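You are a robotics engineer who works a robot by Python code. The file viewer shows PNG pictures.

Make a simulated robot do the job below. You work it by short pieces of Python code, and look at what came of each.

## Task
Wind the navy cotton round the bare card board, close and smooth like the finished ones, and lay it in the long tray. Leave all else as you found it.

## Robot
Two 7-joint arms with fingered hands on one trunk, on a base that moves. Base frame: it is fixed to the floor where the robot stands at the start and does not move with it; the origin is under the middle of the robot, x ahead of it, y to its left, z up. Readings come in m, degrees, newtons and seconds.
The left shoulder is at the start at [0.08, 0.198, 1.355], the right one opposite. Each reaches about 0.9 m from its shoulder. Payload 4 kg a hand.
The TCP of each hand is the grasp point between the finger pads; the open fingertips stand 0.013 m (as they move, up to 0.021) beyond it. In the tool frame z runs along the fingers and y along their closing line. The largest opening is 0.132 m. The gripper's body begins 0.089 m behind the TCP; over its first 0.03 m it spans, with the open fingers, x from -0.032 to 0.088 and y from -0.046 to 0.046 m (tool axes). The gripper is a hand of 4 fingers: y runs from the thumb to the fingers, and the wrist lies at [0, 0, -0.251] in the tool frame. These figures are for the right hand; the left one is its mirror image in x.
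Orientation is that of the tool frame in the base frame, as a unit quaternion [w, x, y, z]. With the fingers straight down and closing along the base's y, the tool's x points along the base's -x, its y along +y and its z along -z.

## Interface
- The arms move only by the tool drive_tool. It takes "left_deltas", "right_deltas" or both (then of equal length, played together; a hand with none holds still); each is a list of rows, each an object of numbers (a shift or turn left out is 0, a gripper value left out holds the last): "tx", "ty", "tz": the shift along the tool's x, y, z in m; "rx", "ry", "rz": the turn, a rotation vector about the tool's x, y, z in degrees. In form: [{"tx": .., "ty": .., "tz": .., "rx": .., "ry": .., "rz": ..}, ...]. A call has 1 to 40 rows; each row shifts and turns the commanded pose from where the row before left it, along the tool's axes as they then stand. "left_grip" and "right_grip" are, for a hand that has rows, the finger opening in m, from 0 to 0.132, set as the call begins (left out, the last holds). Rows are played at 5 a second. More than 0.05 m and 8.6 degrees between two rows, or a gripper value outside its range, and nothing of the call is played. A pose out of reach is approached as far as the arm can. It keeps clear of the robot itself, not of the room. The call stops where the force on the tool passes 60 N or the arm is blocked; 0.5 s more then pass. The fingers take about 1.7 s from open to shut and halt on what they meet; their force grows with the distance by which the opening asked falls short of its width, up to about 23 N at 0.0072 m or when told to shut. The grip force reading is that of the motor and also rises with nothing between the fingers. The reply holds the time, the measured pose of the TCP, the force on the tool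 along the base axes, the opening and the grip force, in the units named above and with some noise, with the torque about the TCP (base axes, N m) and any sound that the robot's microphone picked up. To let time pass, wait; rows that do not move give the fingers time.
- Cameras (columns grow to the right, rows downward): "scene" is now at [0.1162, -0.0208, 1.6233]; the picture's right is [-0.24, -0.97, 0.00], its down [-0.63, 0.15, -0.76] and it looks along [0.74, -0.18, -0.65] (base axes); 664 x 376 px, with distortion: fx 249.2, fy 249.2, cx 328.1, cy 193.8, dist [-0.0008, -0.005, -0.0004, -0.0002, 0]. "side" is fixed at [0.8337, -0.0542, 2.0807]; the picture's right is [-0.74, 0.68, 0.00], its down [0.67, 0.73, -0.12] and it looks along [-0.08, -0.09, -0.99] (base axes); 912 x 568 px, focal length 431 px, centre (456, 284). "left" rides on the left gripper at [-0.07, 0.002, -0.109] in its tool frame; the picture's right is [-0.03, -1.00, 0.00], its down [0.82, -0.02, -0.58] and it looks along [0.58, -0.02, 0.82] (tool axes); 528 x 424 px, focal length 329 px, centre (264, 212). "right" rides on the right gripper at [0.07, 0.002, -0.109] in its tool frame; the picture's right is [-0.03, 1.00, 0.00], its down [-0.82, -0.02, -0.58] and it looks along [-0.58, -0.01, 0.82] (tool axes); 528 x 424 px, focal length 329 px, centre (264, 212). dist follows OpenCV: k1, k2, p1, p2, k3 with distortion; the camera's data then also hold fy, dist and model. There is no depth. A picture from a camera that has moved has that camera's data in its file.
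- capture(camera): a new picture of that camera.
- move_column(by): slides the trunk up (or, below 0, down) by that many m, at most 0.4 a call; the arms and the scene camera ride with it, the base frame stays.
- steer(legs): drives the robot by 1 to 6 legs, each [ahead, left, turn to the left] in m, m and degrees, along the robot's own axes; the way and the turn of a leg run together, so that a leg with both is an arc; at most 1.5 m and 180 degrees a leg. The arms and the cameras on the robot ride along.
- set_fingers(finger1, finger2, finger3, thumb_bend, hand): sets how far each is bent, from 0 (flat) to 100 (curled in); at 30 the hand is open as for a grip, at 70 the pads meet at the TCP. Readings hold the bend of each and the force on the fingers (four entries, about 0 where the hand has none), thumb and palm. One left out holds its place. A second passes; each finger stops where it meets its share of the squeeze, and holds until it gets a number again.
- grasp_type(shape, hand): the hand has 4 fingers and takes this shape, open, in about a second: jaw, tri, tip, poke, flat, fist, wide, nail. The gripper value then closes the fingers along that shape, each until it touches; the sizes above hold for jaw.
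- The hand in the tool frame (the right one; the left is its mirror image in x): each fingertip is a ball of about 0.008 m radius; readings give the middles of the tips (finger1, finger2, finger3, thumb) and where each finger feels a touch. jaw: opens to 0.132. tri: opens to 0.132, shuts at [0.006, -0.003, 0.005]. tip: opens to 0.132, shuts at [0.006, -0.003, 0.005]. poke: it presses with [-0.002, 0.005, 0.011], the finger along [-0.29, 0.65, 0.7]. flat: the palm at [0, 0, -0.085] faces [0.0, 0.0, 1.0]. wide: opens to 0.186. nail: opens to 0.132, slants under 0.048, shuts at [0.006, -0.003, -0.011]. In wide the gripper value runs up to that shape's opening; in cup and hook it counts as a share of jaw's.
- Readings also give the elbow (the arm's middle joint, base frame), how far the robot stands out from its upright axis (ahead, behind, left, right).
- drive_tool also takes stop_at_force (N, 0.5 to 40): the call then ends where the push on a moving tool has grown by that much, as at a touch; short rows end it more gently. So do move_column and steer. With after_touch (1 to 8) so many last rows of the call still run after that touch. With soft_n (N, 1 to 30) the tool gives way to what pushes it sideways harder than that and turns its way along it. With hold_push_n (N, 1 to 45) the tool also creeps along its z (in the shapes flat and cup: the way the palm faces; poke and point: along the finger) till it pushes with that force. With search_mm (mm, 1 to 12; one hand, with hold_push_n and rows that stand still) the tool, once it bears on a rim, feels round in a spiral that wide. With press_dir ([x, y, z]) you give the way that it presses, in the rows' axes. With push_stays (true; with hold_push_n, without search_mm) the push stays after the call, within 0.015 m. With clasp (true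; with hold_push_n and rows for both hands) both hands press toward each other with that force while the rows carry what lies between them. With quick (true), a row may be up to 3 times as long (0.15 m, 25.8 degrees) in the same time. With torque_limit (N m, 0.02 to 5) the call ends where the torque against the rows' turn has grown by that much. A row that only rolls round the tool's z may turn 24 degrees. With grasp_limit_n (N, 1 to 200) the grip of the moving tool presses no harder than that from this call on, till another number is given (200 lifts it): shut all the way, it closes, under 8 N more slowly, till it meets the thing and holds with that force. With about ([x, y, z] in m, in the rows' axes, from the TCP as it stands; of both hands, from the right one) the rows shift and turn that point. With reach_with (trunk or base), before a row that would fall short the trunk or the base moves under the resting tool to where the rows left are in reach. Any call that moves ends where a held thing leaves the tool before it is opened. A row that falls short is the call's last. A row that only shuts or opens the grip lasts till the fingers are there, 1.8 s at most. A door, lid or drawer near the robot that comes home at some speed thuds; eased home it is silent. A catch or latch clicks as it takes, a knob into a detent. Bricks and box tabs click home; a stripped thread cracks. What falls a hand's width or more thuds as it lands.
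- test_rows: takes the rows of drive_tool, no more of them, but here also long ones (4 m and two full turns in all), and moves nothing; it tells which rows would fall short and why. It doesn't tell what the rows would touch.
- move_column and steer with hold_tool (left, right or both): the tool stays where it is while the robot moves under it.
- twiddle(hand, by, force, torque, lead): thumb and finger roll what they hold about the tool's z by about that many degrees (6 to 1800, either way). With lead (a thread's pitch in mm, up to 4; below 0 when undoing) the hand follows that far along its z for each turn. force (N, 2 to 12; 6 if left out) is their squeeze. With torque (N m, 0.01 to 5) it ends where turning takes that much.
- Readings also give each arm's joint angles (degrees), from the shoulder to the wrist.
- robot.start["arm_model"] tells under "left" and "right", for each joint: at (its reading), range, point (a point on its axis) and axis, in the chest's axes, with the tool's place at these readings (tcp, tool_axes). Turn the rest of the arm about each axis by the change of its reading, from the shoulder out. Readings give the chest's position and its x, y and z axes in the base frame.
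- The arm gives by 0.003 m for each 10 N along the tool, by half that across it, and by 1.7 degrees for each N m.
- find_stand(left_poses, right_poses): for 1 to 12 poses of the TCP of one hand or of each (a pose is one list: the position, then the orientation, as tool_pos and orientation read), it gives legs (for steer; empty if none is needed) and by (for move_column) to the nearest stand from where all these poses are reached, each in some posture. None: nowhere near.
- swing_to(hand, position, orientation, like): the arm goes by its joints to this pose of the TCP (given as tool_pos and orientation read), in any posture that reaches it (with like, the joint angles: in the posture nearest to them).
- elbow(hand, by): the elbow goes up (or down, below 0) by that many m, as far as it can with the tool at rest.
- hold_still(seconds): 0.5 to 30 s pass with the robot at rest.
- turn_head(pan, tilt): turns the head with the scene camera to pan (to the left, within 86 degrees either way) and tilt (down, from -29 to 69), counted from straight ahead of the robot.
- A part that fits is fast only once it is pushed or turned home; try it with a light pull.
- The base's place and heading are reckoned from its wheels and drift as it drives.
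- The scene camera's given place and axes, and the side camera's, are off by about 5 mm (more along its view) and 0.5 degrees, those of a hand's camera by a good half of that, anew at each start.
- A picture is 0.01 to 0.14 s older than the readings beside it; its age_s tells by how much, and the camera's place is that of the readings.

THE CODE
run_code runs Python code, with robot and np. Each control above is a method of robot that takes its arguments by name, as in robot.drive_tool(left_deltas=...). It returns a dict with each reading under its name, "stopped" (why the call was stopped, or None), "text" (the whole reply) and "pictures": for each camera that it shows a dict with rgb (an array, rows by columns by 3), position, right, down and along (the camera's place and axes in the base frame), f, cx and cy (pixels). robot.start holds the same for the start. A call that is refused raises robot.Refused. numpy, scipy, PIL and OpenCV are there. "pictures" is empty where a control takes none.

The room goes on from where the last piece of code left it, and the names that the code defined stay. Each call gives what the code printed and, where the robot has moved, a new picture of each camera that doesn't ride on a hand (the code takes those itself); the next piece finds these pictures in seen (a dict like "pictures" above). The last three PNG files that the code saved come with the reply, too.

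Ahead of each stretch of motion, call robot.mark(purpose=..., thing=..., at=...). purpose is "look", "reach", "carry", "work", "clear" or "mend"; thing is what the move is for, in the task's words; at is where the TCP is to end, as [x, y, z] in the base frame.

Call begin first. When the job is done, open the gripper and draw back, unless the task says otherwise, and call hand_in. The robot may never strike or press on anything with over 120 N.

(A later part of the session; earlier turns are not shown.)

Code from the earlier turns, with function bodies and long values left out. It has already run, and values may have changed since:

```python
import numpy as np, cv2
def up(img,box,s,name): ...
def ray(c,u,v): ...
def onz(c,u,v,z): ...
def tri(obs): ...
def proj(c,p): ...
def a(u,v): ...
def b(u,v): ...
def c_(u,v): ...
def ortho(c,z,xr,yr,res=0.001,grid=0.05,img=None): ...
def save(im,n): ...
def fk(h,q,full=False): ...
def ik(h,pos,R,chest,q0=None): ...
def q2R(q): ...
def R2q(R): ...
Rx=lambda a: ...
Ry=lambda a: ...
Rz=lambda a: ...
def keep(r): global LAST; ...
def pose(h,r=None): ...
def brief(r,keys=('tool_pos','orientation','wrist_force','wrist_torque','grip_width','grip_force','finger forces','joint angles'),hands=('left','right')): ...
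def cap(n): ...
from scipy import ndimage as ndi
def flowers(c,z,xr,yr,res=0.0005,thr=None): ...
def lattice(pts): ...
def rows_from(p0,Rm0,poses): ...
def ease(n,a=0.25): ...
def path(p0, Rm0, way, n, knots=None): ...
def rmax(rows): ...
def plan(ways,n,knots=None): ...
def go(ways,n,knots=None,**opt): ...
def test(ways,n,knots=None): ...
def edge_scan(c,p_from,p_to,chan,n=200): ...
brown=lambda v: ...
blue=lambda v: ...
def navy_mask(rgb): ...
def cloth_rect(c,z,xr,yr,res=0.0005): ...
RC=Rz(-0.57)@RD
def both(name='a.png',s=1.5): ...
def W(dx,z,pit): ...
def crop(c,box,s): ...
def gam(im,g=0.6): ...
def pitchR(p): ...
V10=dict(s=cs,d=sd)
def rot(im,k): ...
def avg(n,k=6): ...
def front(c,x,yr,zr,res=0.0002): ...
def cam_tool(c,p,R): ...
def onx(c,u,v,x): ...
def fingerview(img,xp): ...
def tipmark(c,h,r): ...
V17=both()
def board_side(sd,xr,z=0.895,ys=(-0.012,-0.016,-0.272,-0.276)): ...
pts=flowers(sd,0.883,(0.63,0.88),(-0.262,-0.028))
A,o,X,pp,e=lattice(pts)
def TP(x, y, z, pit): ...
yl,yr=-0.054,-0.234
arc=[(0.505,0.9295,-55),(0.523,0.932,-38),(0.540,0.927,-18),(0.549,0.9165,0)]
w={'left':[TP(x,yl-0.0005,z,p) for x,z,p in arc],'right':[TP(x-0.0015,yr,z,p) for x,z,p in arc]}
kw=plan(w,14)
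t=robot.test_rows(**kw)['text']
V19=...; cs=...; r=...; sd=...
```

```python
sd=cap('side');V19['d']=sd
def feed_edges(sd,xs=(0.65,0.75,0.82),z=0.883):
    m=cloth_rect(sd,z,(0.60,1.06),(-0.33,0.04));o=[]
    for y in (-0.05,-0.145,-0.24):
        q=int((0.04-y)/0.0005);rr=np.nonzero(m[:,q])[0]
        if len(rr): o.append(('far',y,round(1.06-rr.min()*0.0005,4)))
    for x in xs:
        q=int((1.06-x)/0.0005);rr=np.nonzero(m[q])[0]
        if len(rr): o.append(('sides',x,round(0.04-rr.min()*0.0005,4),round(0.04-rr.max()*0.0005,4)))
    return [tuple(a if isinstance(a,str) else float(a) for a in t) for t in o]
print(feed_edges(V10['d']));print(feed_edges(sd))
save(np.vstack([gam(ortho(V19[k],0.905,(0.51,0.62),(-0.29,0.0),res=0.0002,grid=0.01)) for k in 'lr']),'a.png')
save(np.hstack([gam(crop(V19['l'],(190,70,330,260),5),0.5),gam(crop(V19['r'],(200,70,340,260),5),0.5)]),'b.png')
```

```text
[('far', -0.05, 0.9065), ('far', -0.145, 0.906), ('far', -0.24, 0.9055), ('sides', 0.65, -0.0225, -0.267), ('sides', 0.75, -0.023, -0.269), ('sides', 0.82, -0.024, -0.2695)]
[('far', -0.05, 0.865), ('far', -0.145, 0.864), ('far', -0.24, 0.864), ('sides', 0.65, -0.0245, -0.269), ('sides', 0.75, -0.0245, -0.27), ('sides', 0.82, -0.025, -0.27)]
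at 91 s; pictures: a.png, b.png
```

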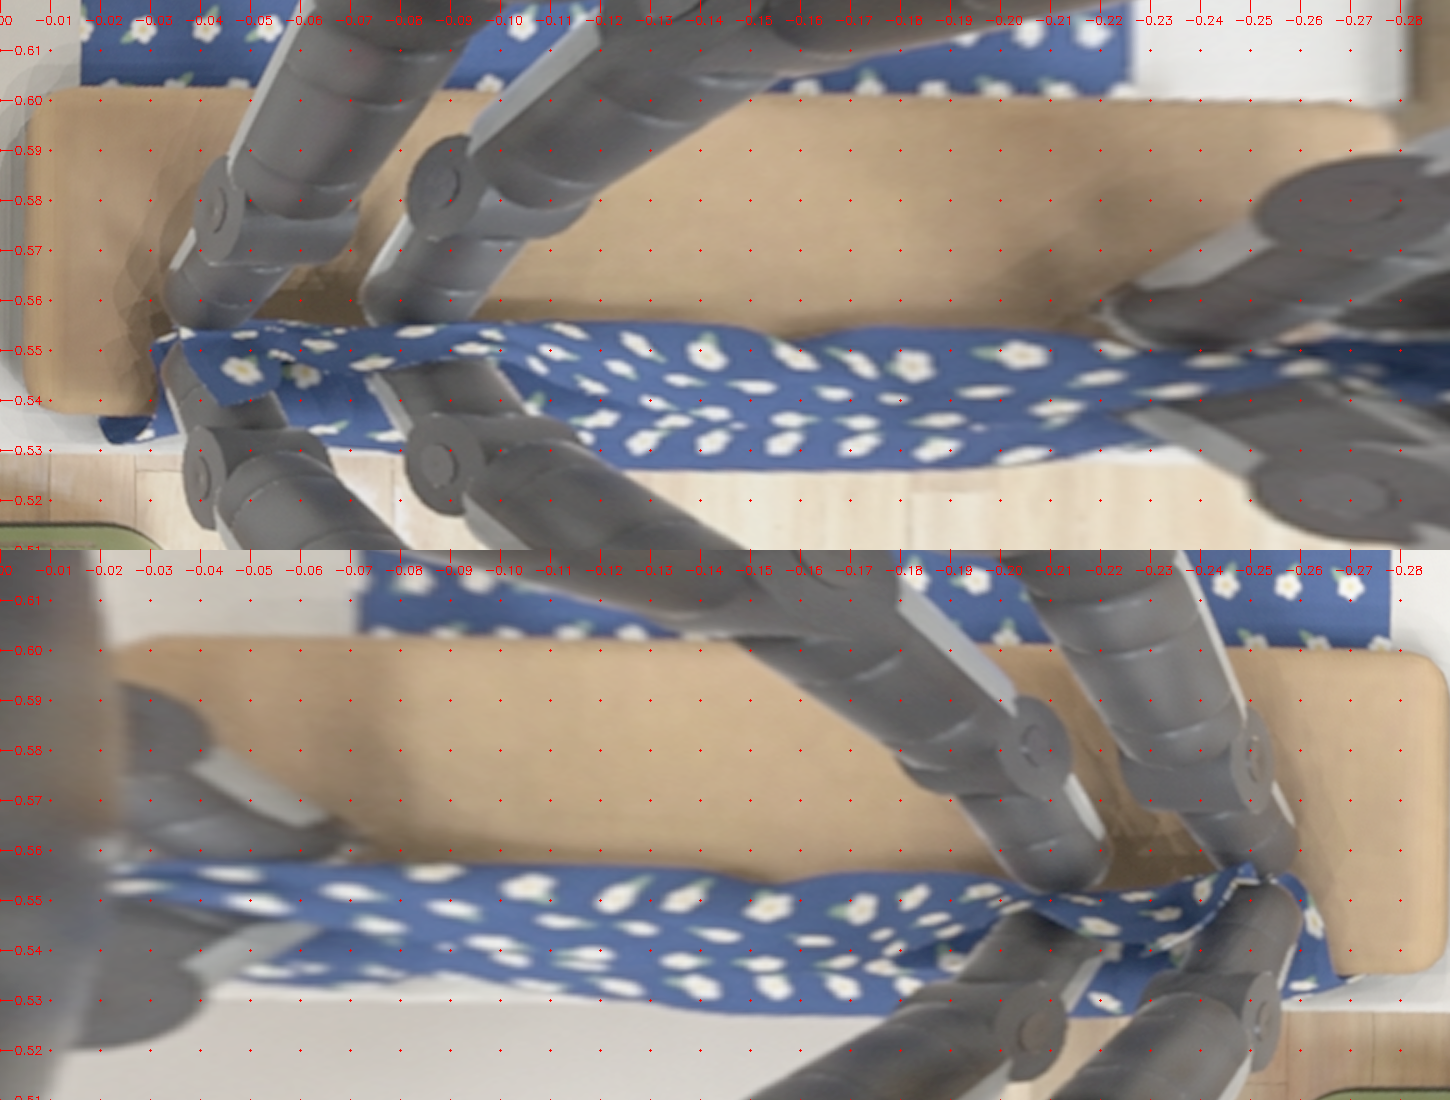

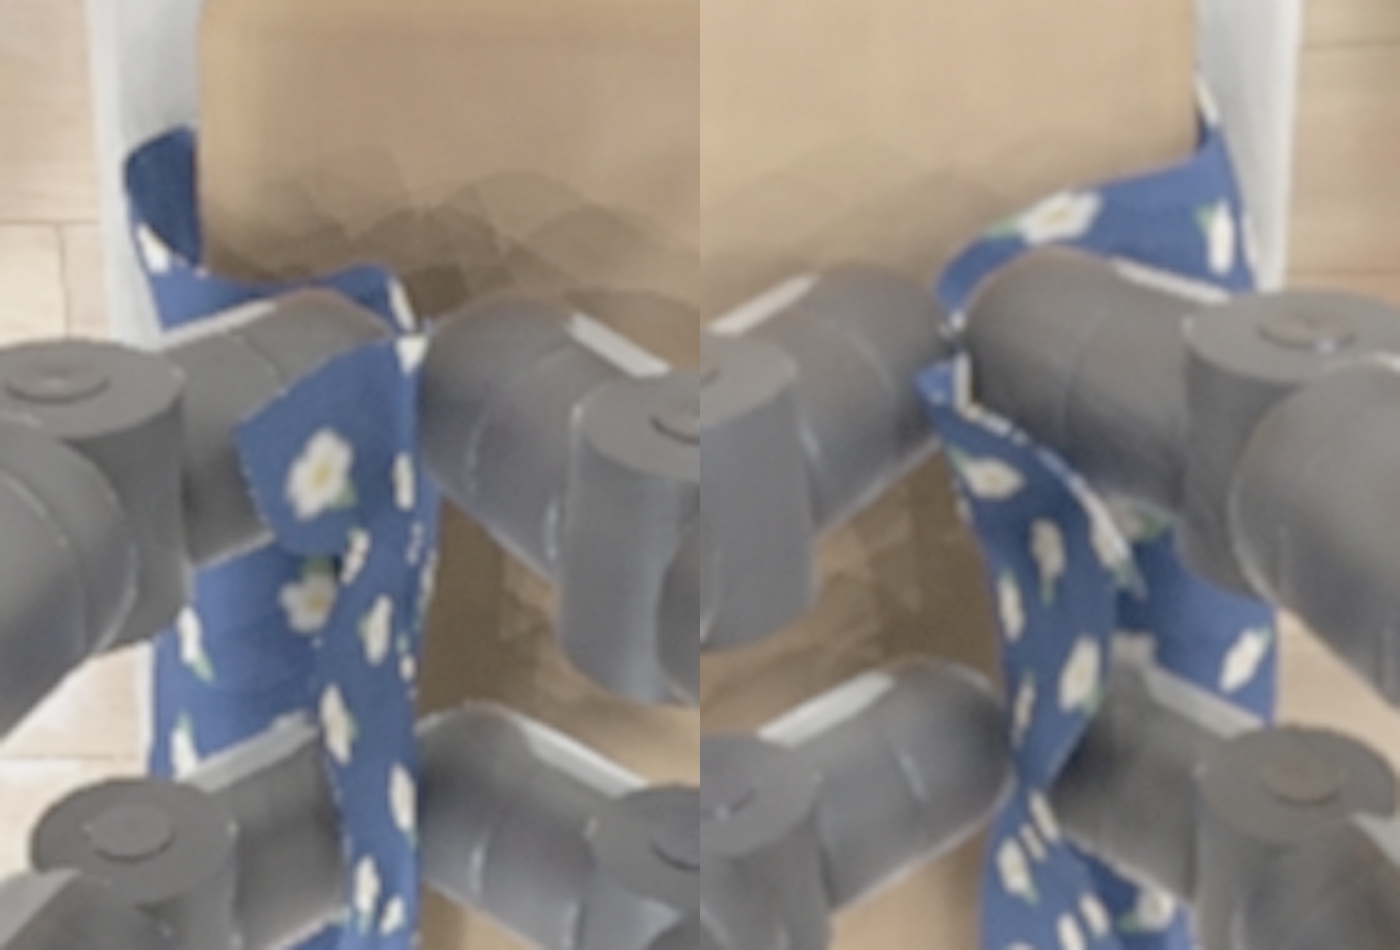

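```python
robot.mark(purpose='work',thing='navy cotton',at=[0.571,-0.048,0.924])
w={'left':[TP(0.568,-0.048,0.919,35)],'right':[TP(0.566,-0.2415,0.919,35)]}
kw=plan(w,8);print([rmax(v) for v in kw.values()]);t=robot.test_rows(**kw)['text'];print(t)
def look(z=0.905,xr=(0.51,0.62),yr=(-0.29,0.0)):
    V=both('b.png');V['d']=cap('side');V['s']=cap('scene')
    save(np.vstack([gam(ortho(V[k],z,xr,yr,res=0.0002,grid=0.01)) for k in 'lr']),'a.png')
    save(gam(crop(V['s'],(275,170,385,245),12)),'c.png')
    return V
if t.startswith('every'):
    r=keep(robot.drive_tool(**kw));brief(r)
    V20=look();print(board_side(V20['d'],0.538),feed_edges(V20['d']))
```

```text
[(np.float64(0.003468895614829372), np.float64(5.5558681585003065)), (np.float64(0.0034655006398098204), np.float64(5.556169209201162))]
every row is in reach
left fingertips at the last pose, as now bent (base frame): [[0.561, -0.03, 0.921], [0.564, -0.066, 0.92], [0.573, -0.066, 0.914], [0.572, -0.029, 0.913]]
right fingertips at the last pose, as now bent (base frame): [[0.561, -0.259, 0.922], [0.559, -0.223, 0.923], [0.571, -0.223, 0.914], [0.573, -0.259, 0.913]]
t 94.2 stopped None base [0.0539, -0.1472, 0.2] chest [0.0627, -0.1484, 1.3563] out [0.72, 0.275, 0.276, 0.277]
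  left {'tool_pos': [0.5714, -0.0486, 0.9218], 'orientation': [-0.215, -0.672, 0.677, 0.211], 'wrist_force': [-0.2, -1.0, -0.4], 'wrist_torque': [0.01, 0.0, 0.0], 'grip_width': 0.0001, 'grip_force': 12.5, 'finger forces': [0.0, 0.0, 0.0, 0.0, 0.1, 0.0], 'joint angles': [-9.8, 44.1, 26.2, 10.8, 120.3, 154.9, -55.8]}
  right {'tool_pos': [0.5721, -0.2398, 0.9229], 'orientation': [-0.214, -0.672, 0.678, 0.209], 'wrist_force': [0.5, 1.0, -0.8], 'wrist_torque': [0.01, -0.01, -0.01], 'grip_width': 0.0001, 'grip_force': 12.2, 'finger forces': [0.0, 0.0, 0.0, 0.0, 0.1, 0.0], 'joint angles': [-10.2, 45.4, 29.1, 4.2, 125.7, 148.3, -48.9]}
[(-0.012, 0.5349, 0.6155), (-0.016, 0.5345, 0.6154), (-0.272, 0.543, 0.6156), (-0.276, 0.5361, 0.6155)] [('far', -0.05, 0.8725), ('far', -0.145, 0.871), ('far', -0.24, 0.87), ('sides', 0.65, -0.0915, -0.222), ('sides', 0.75, -0.0255, -0.2695), ('sides', 0.82, -0.026, -0.2715)]
at 95 s; pictures: scene, side, b.png, a.png, c.png
```

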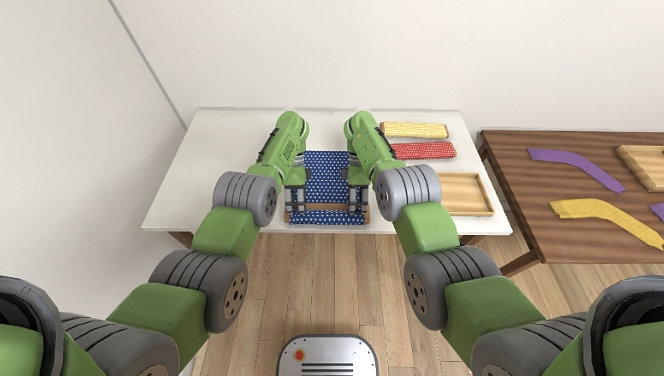

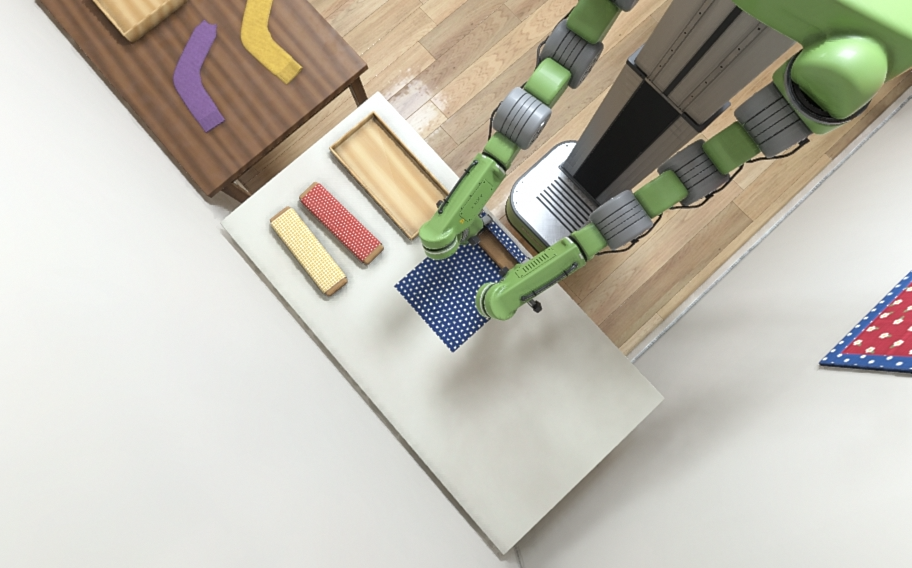

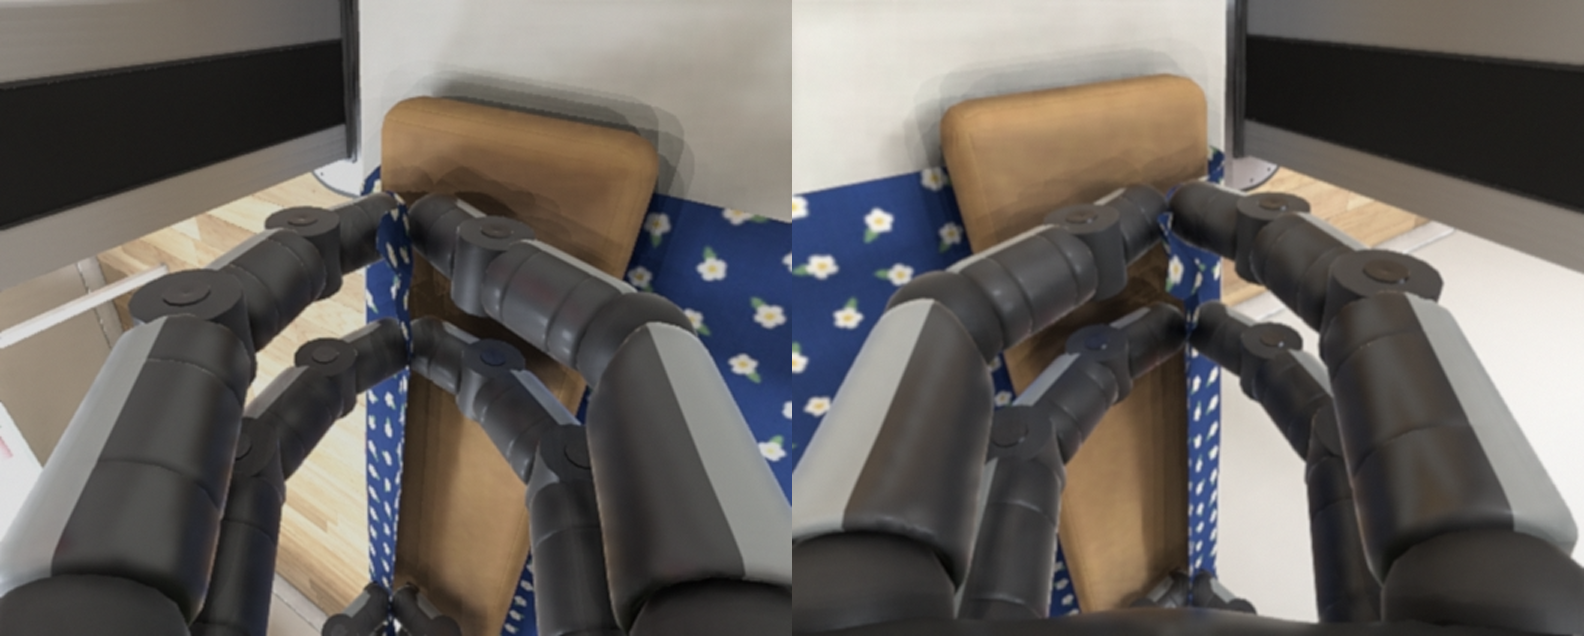

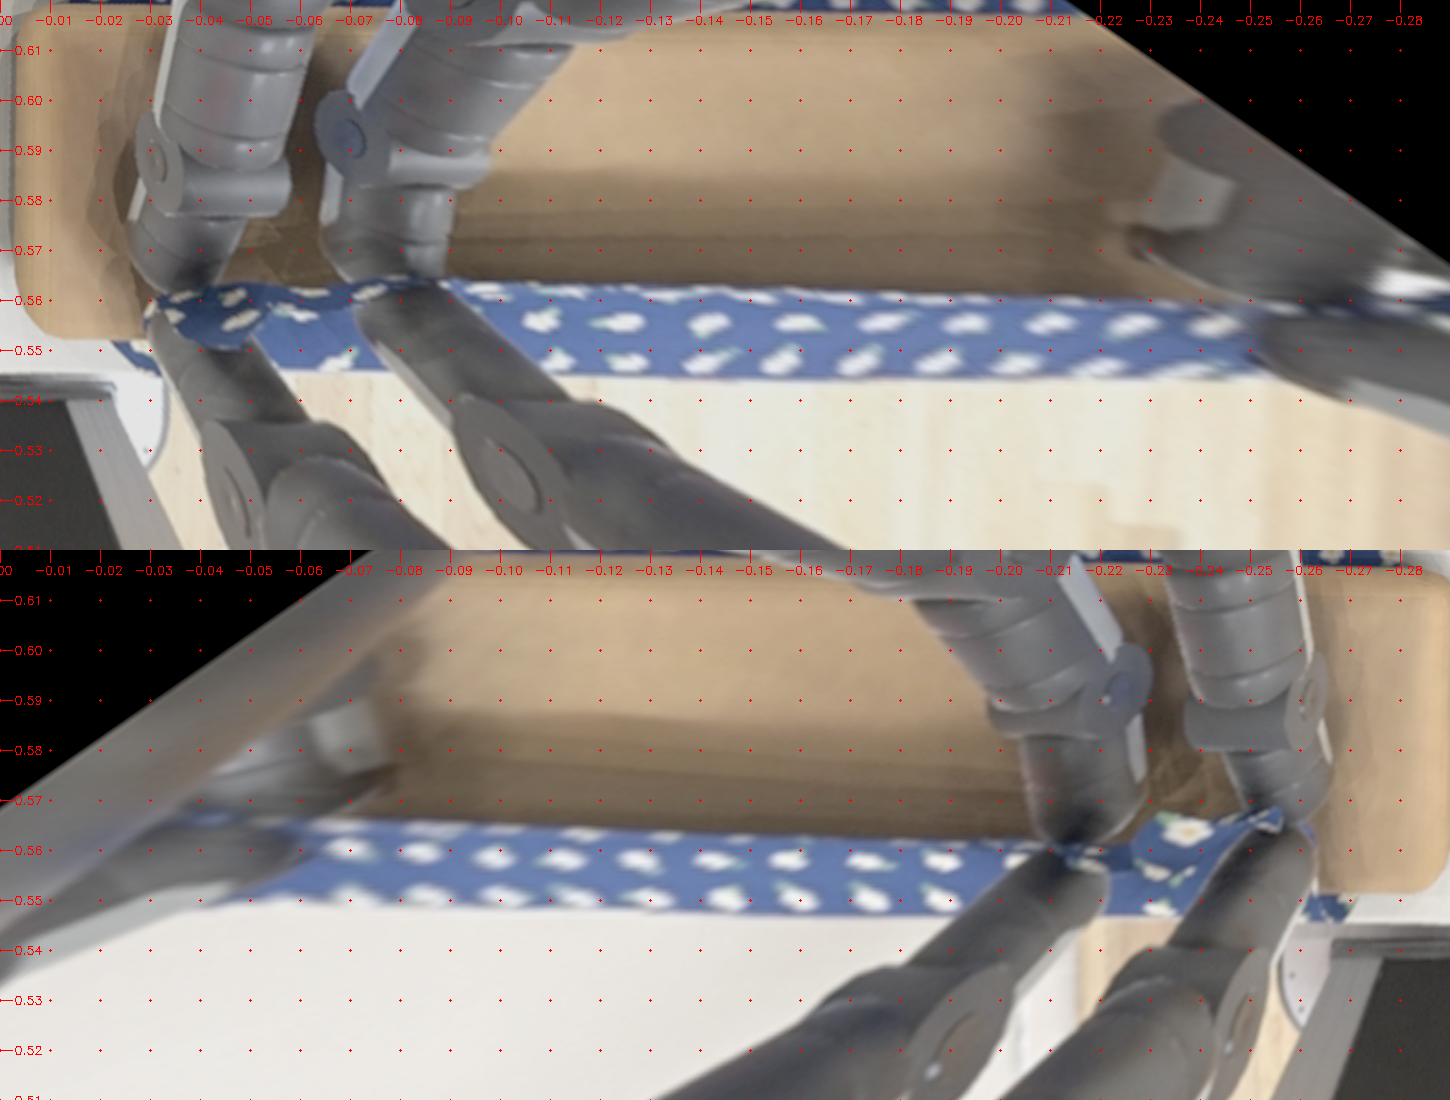

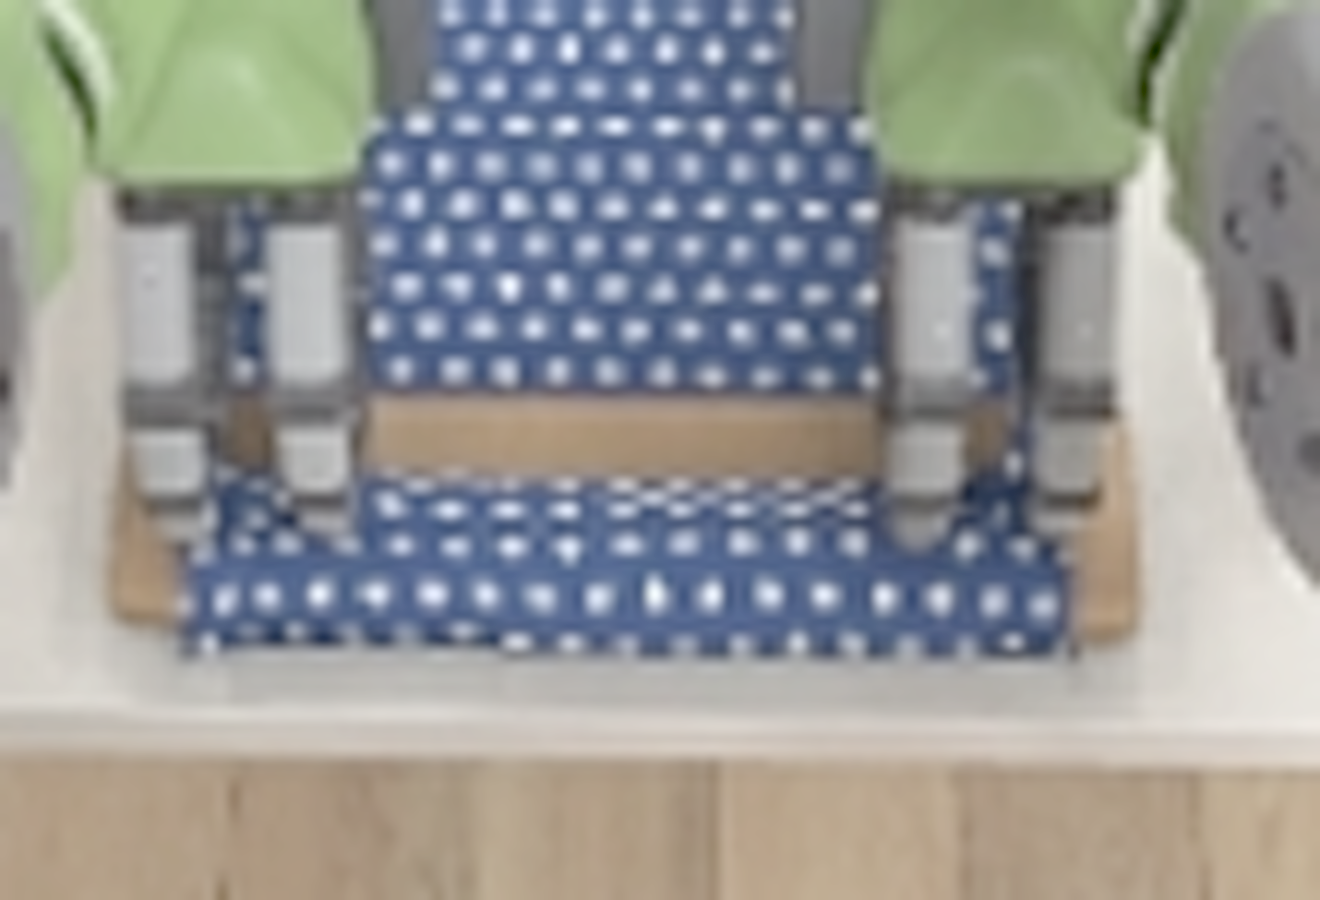

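```python
def rowpos(c,z,xr,yr,res=0.0005):
    im=ortho(c,z,xr,yr,res=res,grid=0).astype(float)[...,0];p=ndi.gaussian_filter1d(im.mean(1),3)
    pk=[i for i in range(2,len(p)-2) if p[i]==p[max(0,i-8):i+9].max()]
    return np.array([xr[1]-i*res for i in pk])
for nm,c in (('V10',V10['d']),('V19',V19['d']),('V20',V20['d'])):
    rp=rowpos(c,0.883,(0.60,0.91),(-0.17,-0.12));print(nm,rp,np.round(-np.diff(rp)*1000,1))
save(np.hstack([gam(ortho(c,0.883,(0.50,0.92),(-0.32,0.02),res=0.0005,grid=0)) for c in (V19['d'],V20['d'])]),'a.png')
save(np.hstack([gam(ortho(c,0.883,(0.50,0.92),(-0.32,0.02),res=0.0005,grid=0)) for c in (V19['s'] if 's' in V19 else V10['s'],V20['s'])]),'b.png')
save(np.hstack([gam(crop(V20['l'],(220,90,320,290),6),0.5),gam(crop(V20['r'],(215,80,315,280),6),0.5)]),'c.png')
```

```text
V10 [0.8925 0.8775 0.863  0.8475 0.8335 0.818  0.803  0.788  0.773  0.7585 0.743  0.7285 0.7135 0.6985 0.6835 0.669  0.6535 0.6395 0.6165] [15.  14.5 15.5 14.  15.5 15.  15.  15.  14.5 15.5 14.5 15.  15.  15.  14.5 15.5 14.  23. ]
V19 [0.87   0.8515 0.836  0.8215 0.806  0.791  0.7765 0.7615 0.747  0.7315 0.7165 0.702  0.687  0.672  0.6575 0.6425 0.628  0.6135] [18.5 15.5 14.5 15.5 15.  14.5 15.  14.5 15.5 15.  14.5 15.  15.  14.5 15.  14.5 14.5]
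V20 [0.887  0.877  0.858  0.8435 0.828  0.813  0.7985 0.783  0.7685 0.7535 0.739  0.7235 0.709  0.694  0.6795 0.6645 0.6495 0.6355 0.6205 0.6025] [10.  19.  14.5 15.5 15.  14.5 15.5 14.5 15.  14.5 15.5 14.5 15.  14.5 15.  15.  14.  15.  18. ]
at 95 s; pictures: a.png, b.png, c.png
```

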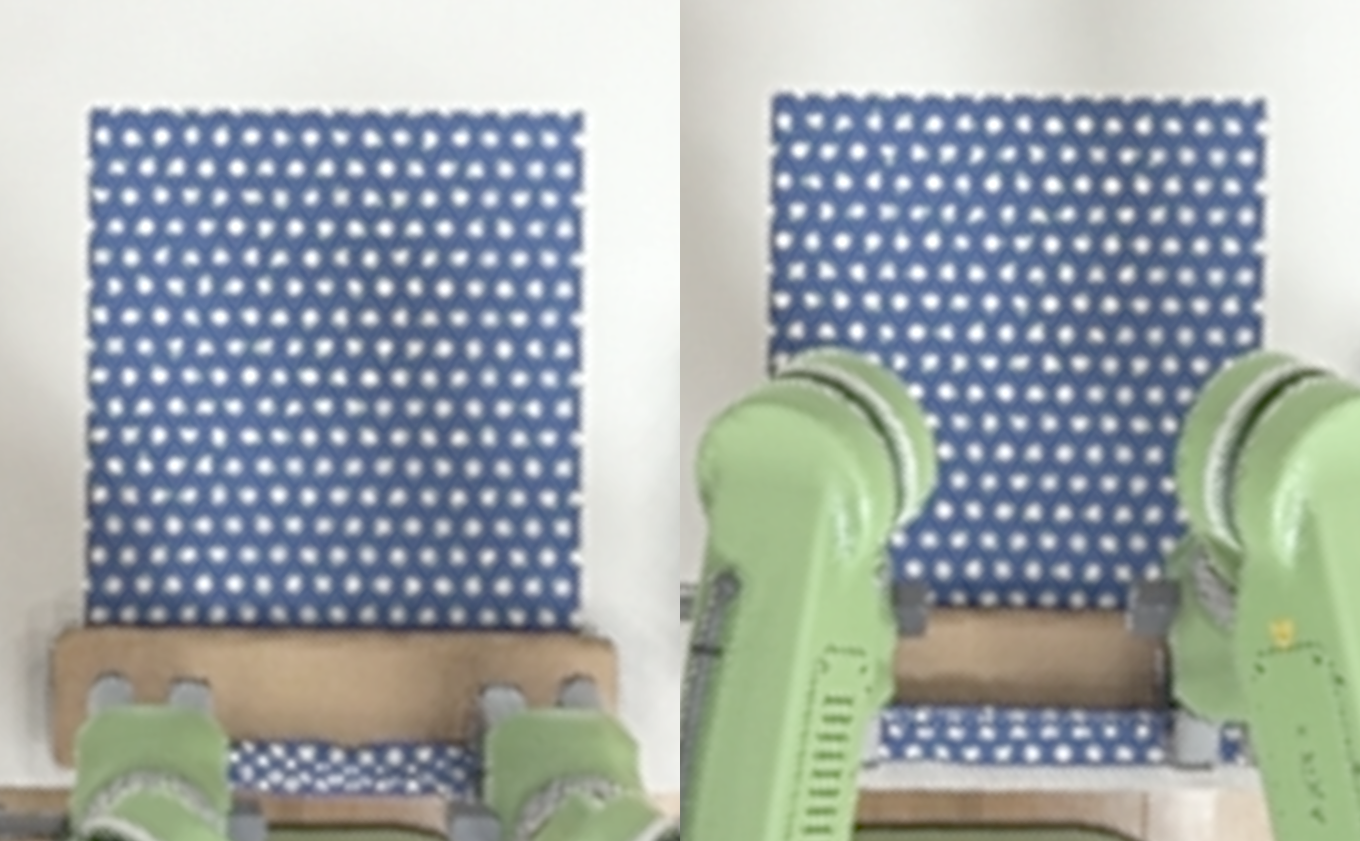

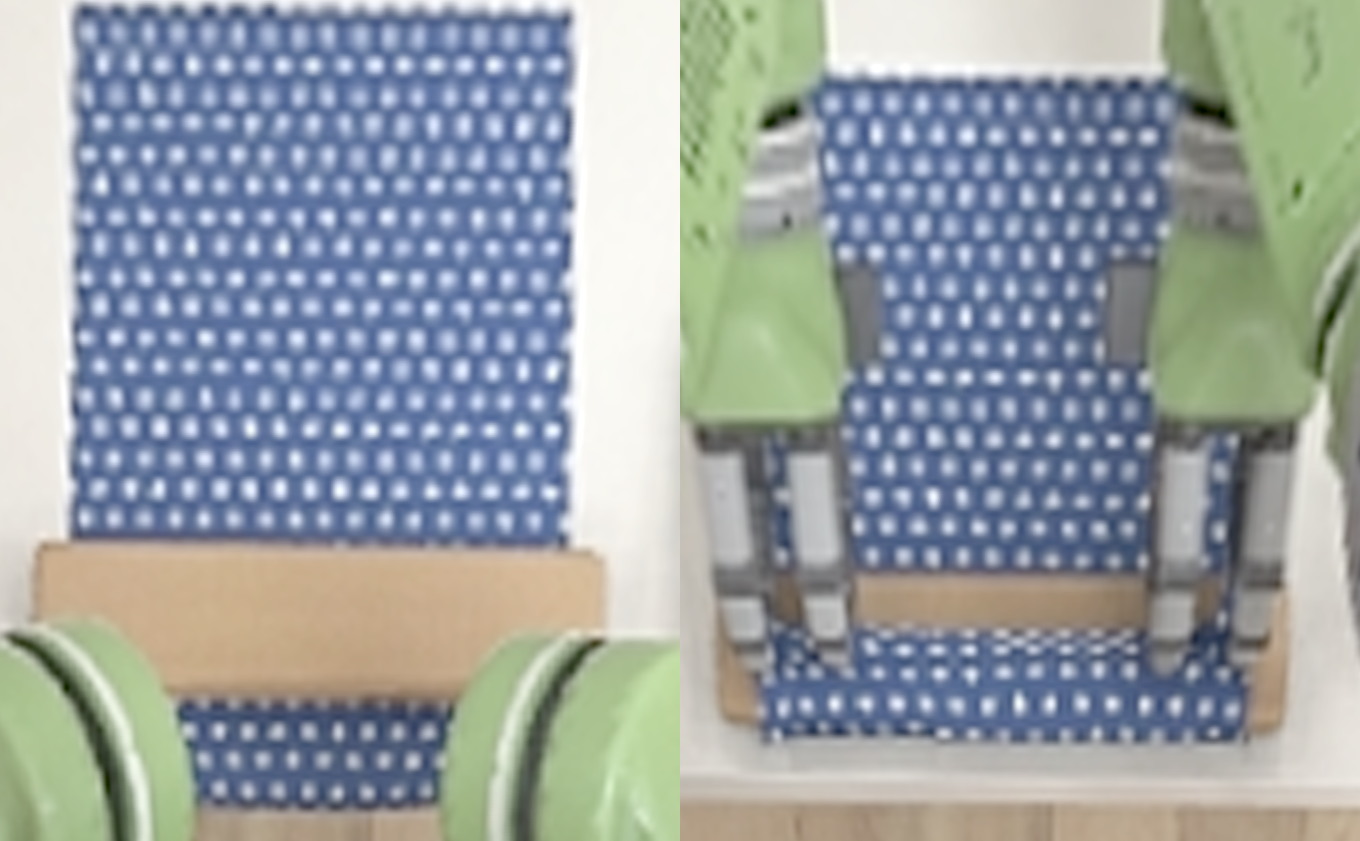

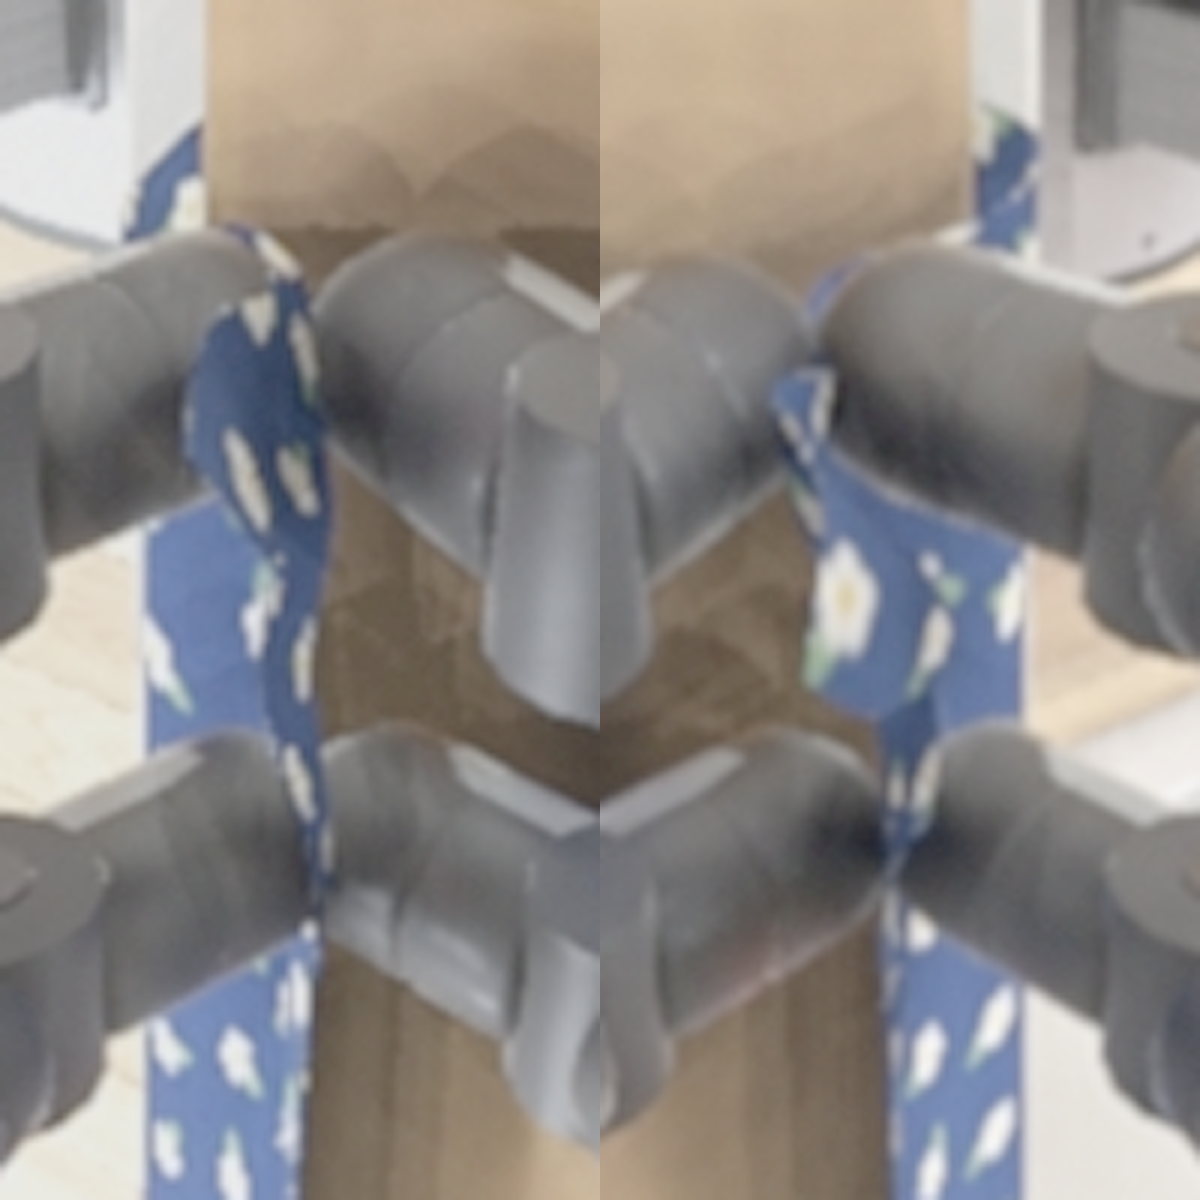

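```python
robot.mark(purpose='clear',thing='navy cotton',at=[0.603,-0.048,0.932])
w={'left':[TP(0.571,-0.048,0.9175,32),TP(0.588,-0.048,0.918,24),TP(0.603,-0.048,0.926,12)],'right':[TP(0.5695,-0.241,0.9175,32),TP(0.5865,-0.241,0.918,24),TP(0.6015,-0.241,0.926,12)]}
kw=plan(w,10,knots=[0,0.3,0.65,1]);print([rmax(v) for v in kw.values()]);t=robot.test_rows(**kw)['text'];print(t)
if t.startswith('every'):
    r=keep(robot.drive_tool(**kw,left_grip=0.008,right_grip=0.008));brief(r)
    V21=look(xr=(0.525,0.635));print(board_side(V21['d'],0.548),feed_edges(V21['d']))
```

```text
[(np.float64(0.006840638395278218), np.float64(4.307250538406322)), (np.float64(0.007251953451902835), np.float64(4.307250538406322))]
every row is in reach
left fingertips at the last pose, as now bent (base frame): [[0.596, -0.03, 0.928], [0.598, -0.066, 0.928], [0.609, -0.066, 0.925], [0.609, -0.029, 0.925]]
right fingertips at the last pose, as now bent (base frame): [[0.594, -0.26, 0.928], [0.591, -0.224, 0.928], [0.605, -0.224, 0.925], [0.608, -0.26, 0.924]]
t 97.8 stopped None base [0.0539, -0.1472, 0.2] chest [0.0615, -0.1472, 1.3629] out [0.662, 0.275, 0.277, 0.277]
  left {'tool_pos': [0.603, -0.0469, 0.9337], 'orientation': [-0.073, -0.701, 0.705, 0.074], 'wrist_force': [0.4, -0.1, -0.5], 'wrist_torque': [0.02, -0.05, -0.02], 'grip_width': 0.0089, 'grip_force': 0.1, 'finger forces': [0.0, 0.0, 0.0, 0.1, 0.0, 0.0], 'joint angles': [-10.9, 17.1, 48.2, 34.4, 124.7, 144.8, -46.7]}
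  right {'tool_pos': [0.6015, -0.2427, 0.9336], 'orientation': [-0.073, -0.7, 0.706, 0.075], 'wrist_force': [0.2, -0.3, -0.2], 'wrist_torque': [0.01, -0.03, 0.04], 'grip_width': 0.009, 'grip_force': 0.1, 'finger forces': [0.1, 0.1, 0.0, 0.1, 0.1, 0.1], 'joint angles': [-11.1, 16.4, 49.7, 33.1, 125.8, 144.0, -44.5]}
[(-0.012, 0.5493, 0.6151), (-0.016, 0.5475, 0.614), (-0.272, 0.559, 0.6186), (-0.276, 0.5491, 0.6233)] [('far', -0.05, 0.8725), ('far', -0.145, 0.8715), ('far', -0.24, 0.8705), ('sides', 0.65, -0.0795, -0.2635), ('sides', 0.75, -0.0255, -0.27), ('sides', 0.82, -0.026, -0.2715)]
at 98 s; pictures: scene, side, b.png, a.png, c.png
```

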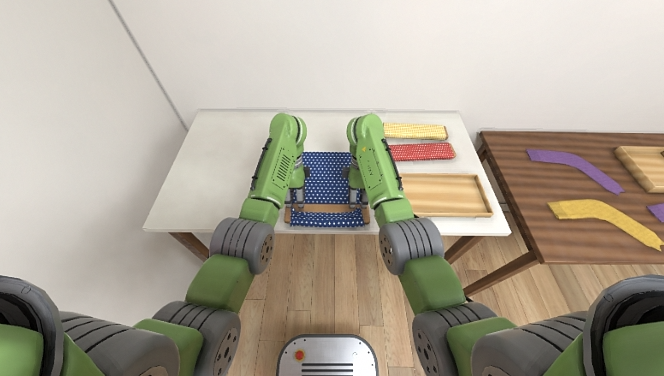

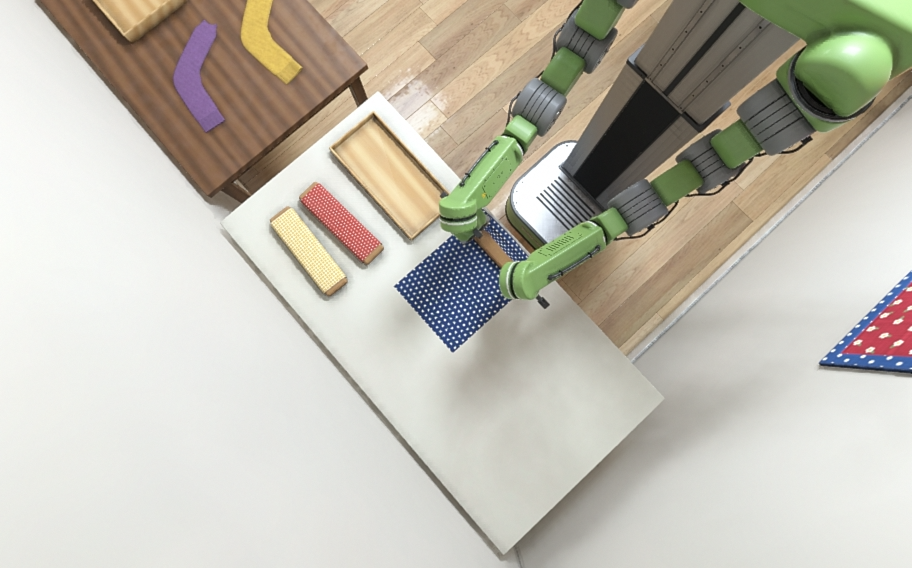

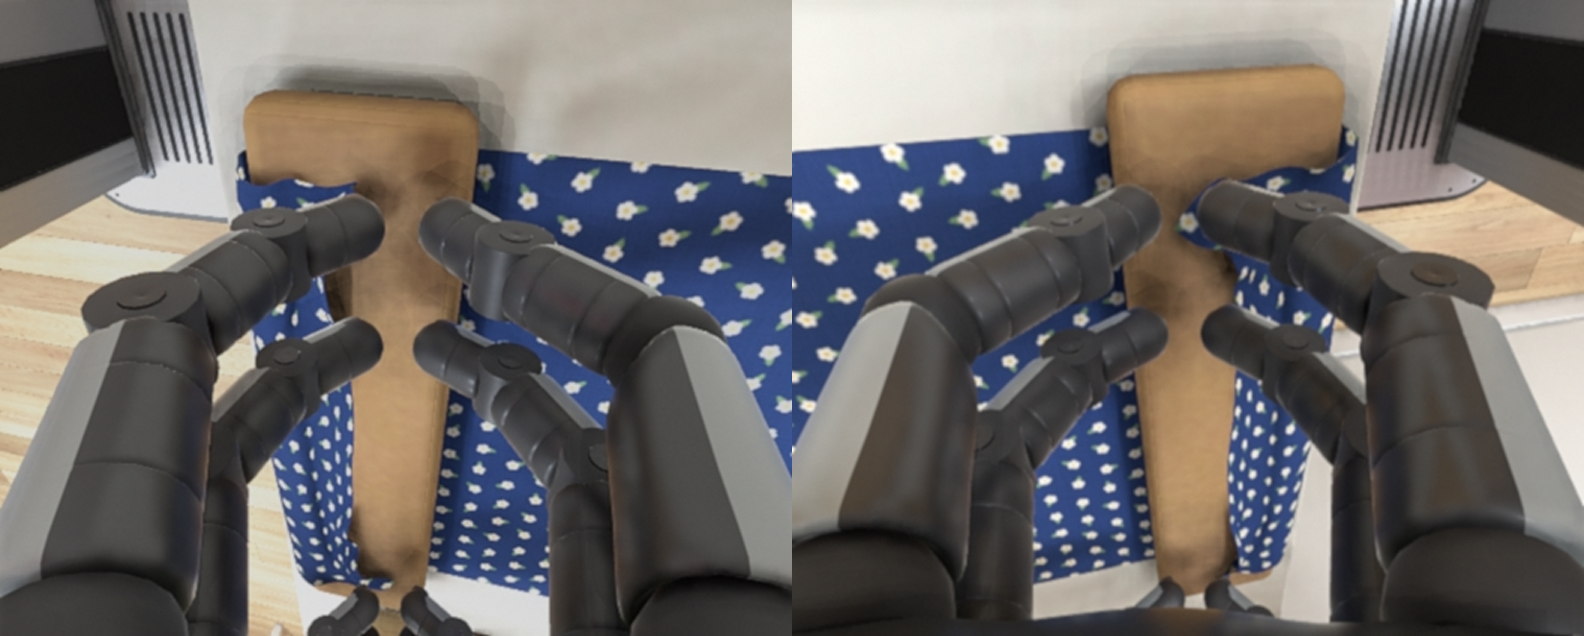

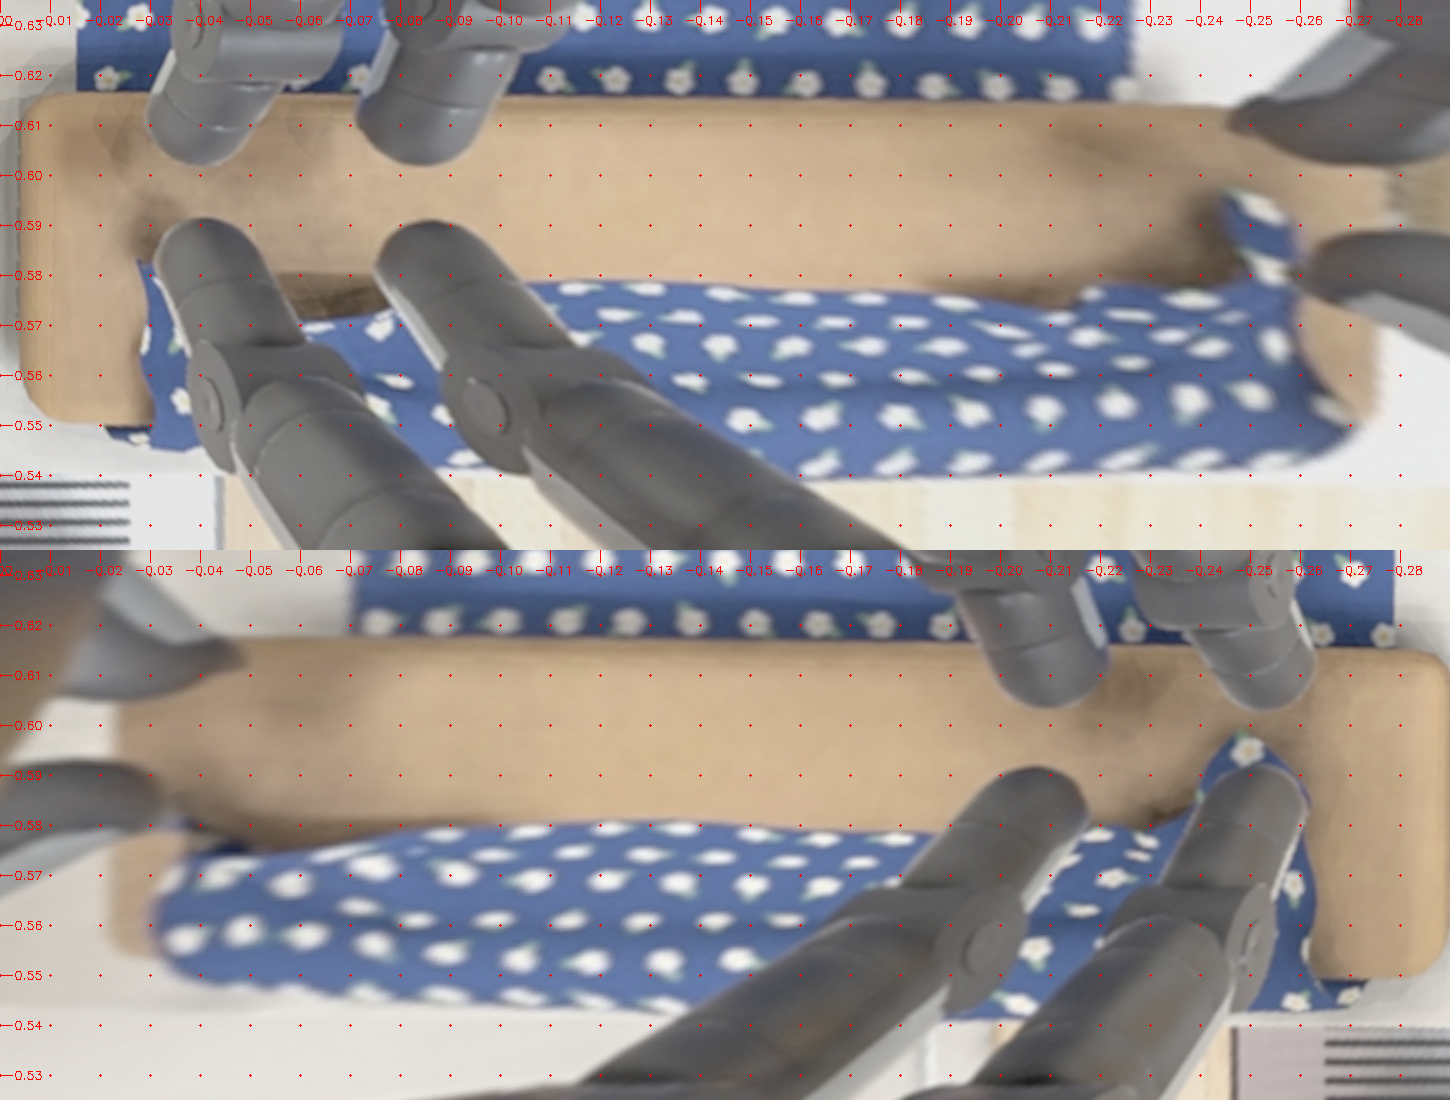

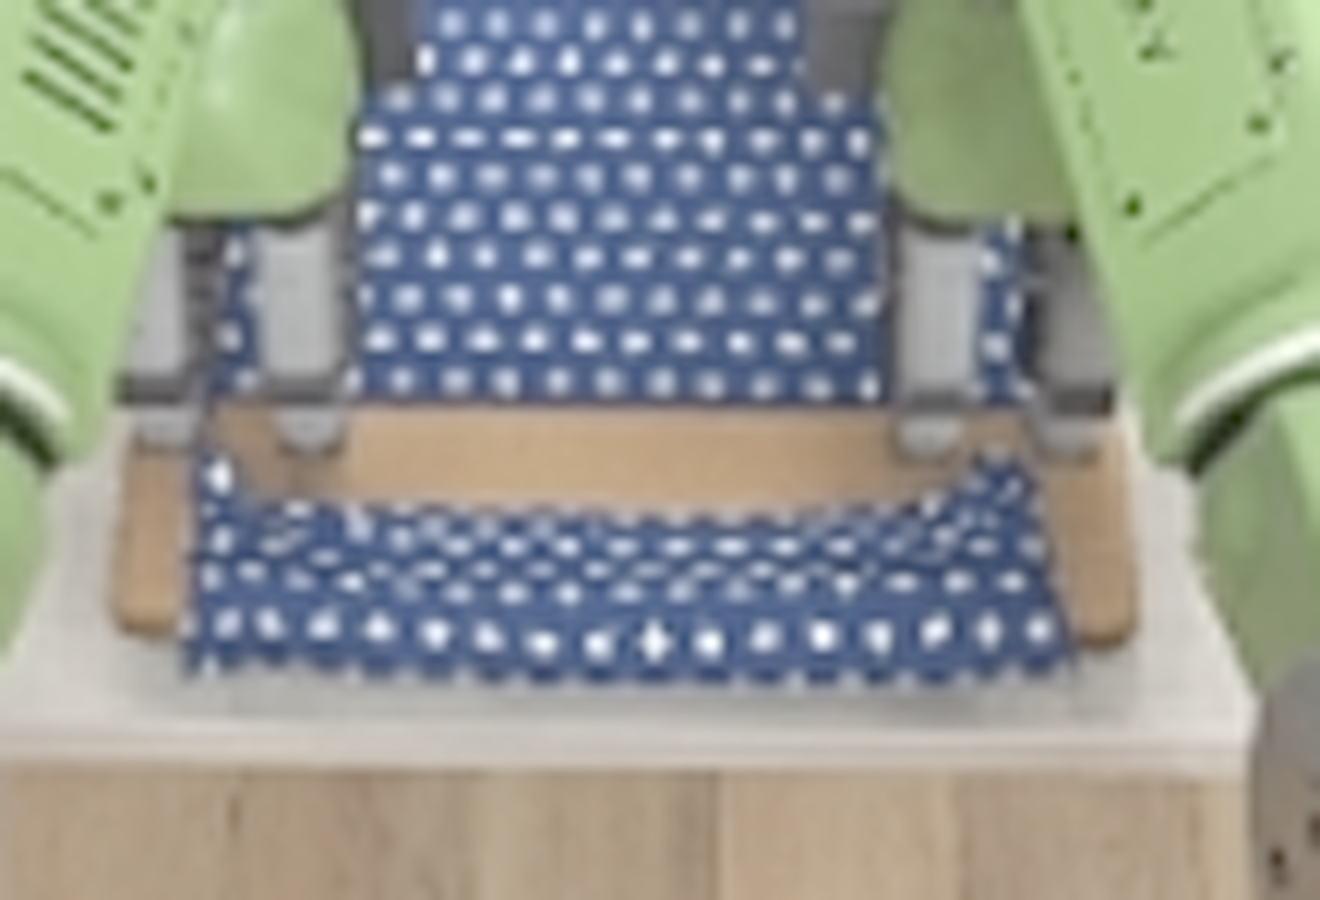

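```python
robot.mark(purpose='mend',thing='navy cotton',at=[0.5635,-0.0655,0.918])
w={'left':[(np.array([0.575,-0.060,0.933]),pitchR(3)),(np.array([0.564,-0.0655,0.9245]),RC)],'right':[(np.array([0.575,-0.231,0.933]),pitchR(3)),(np.array([0.5645,-0.2255,0.9245]),RC)]}
r=go(w,6,left_grip=0.003,right_grip=0.003);brief(r);print(r['left_fingertips'],r['right_fingertips'])
V22=look(xr=(0.525,0.635),z=0.904)
```

```text
t 100.1 stopped None base [0.0539, -0.1472, 0.2] chest [0.0594, -0.147, 1.3633] out [0.568, 0.275, 0.281, 0.281]
  left {'tool_pos': [0.5638, -0.0663, 0.925], 'orientation': [-0.001, -0.701, 0.713, 0.002], 'wrist_force': [-0.7, -0.6, -0.8], 'wrist_torque': [0.03, -0.01, 0.0], 'grip_width': 0.0022, 'grip_force': 0.0, 'finger forces': [0.0, 0.0, 0.0, 0.0, 0.1, 0.0], 'joint angles': [-15.5, -4.3, 55.0, 57.3, 127.1, 138.3, -38.3]}
  right {'tool_pos': [0.5627, -0.2261, 0.9244], 'orientation': [-0.001, -0.704, 0.71, 0.001], 'wrist_force': [-0.7, 0.0, -0.1], 'wrist_torque': [-0.01, 0.0, 0.0], 'grip_width': 0.0043, 'grip_force': 0.2, 'finger forces': [0.0, 0.0, 0.1, 0.0, 0.0, 0.0], 'joint angles': [-15.5, -5.3, 56.9, 55.9, 127.9, 137.4, -35.8]}
[[-0.0182, 0.009, 0.0046], [0.0182, 0.01, 0.0053], [0.0182, -0.0092, 0.0045], [-0.0169, -0.0092, 0.0049]] [[0.0181, 0.0094, 0.0054], [-0.0175, 0.0088, 0.004], [-0.0171, -0.0097, 0.005], [0.0184, -0.0103, 0.0051]]
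at 100 s; pictures: scene, side, b.png, a.png, c.png
```

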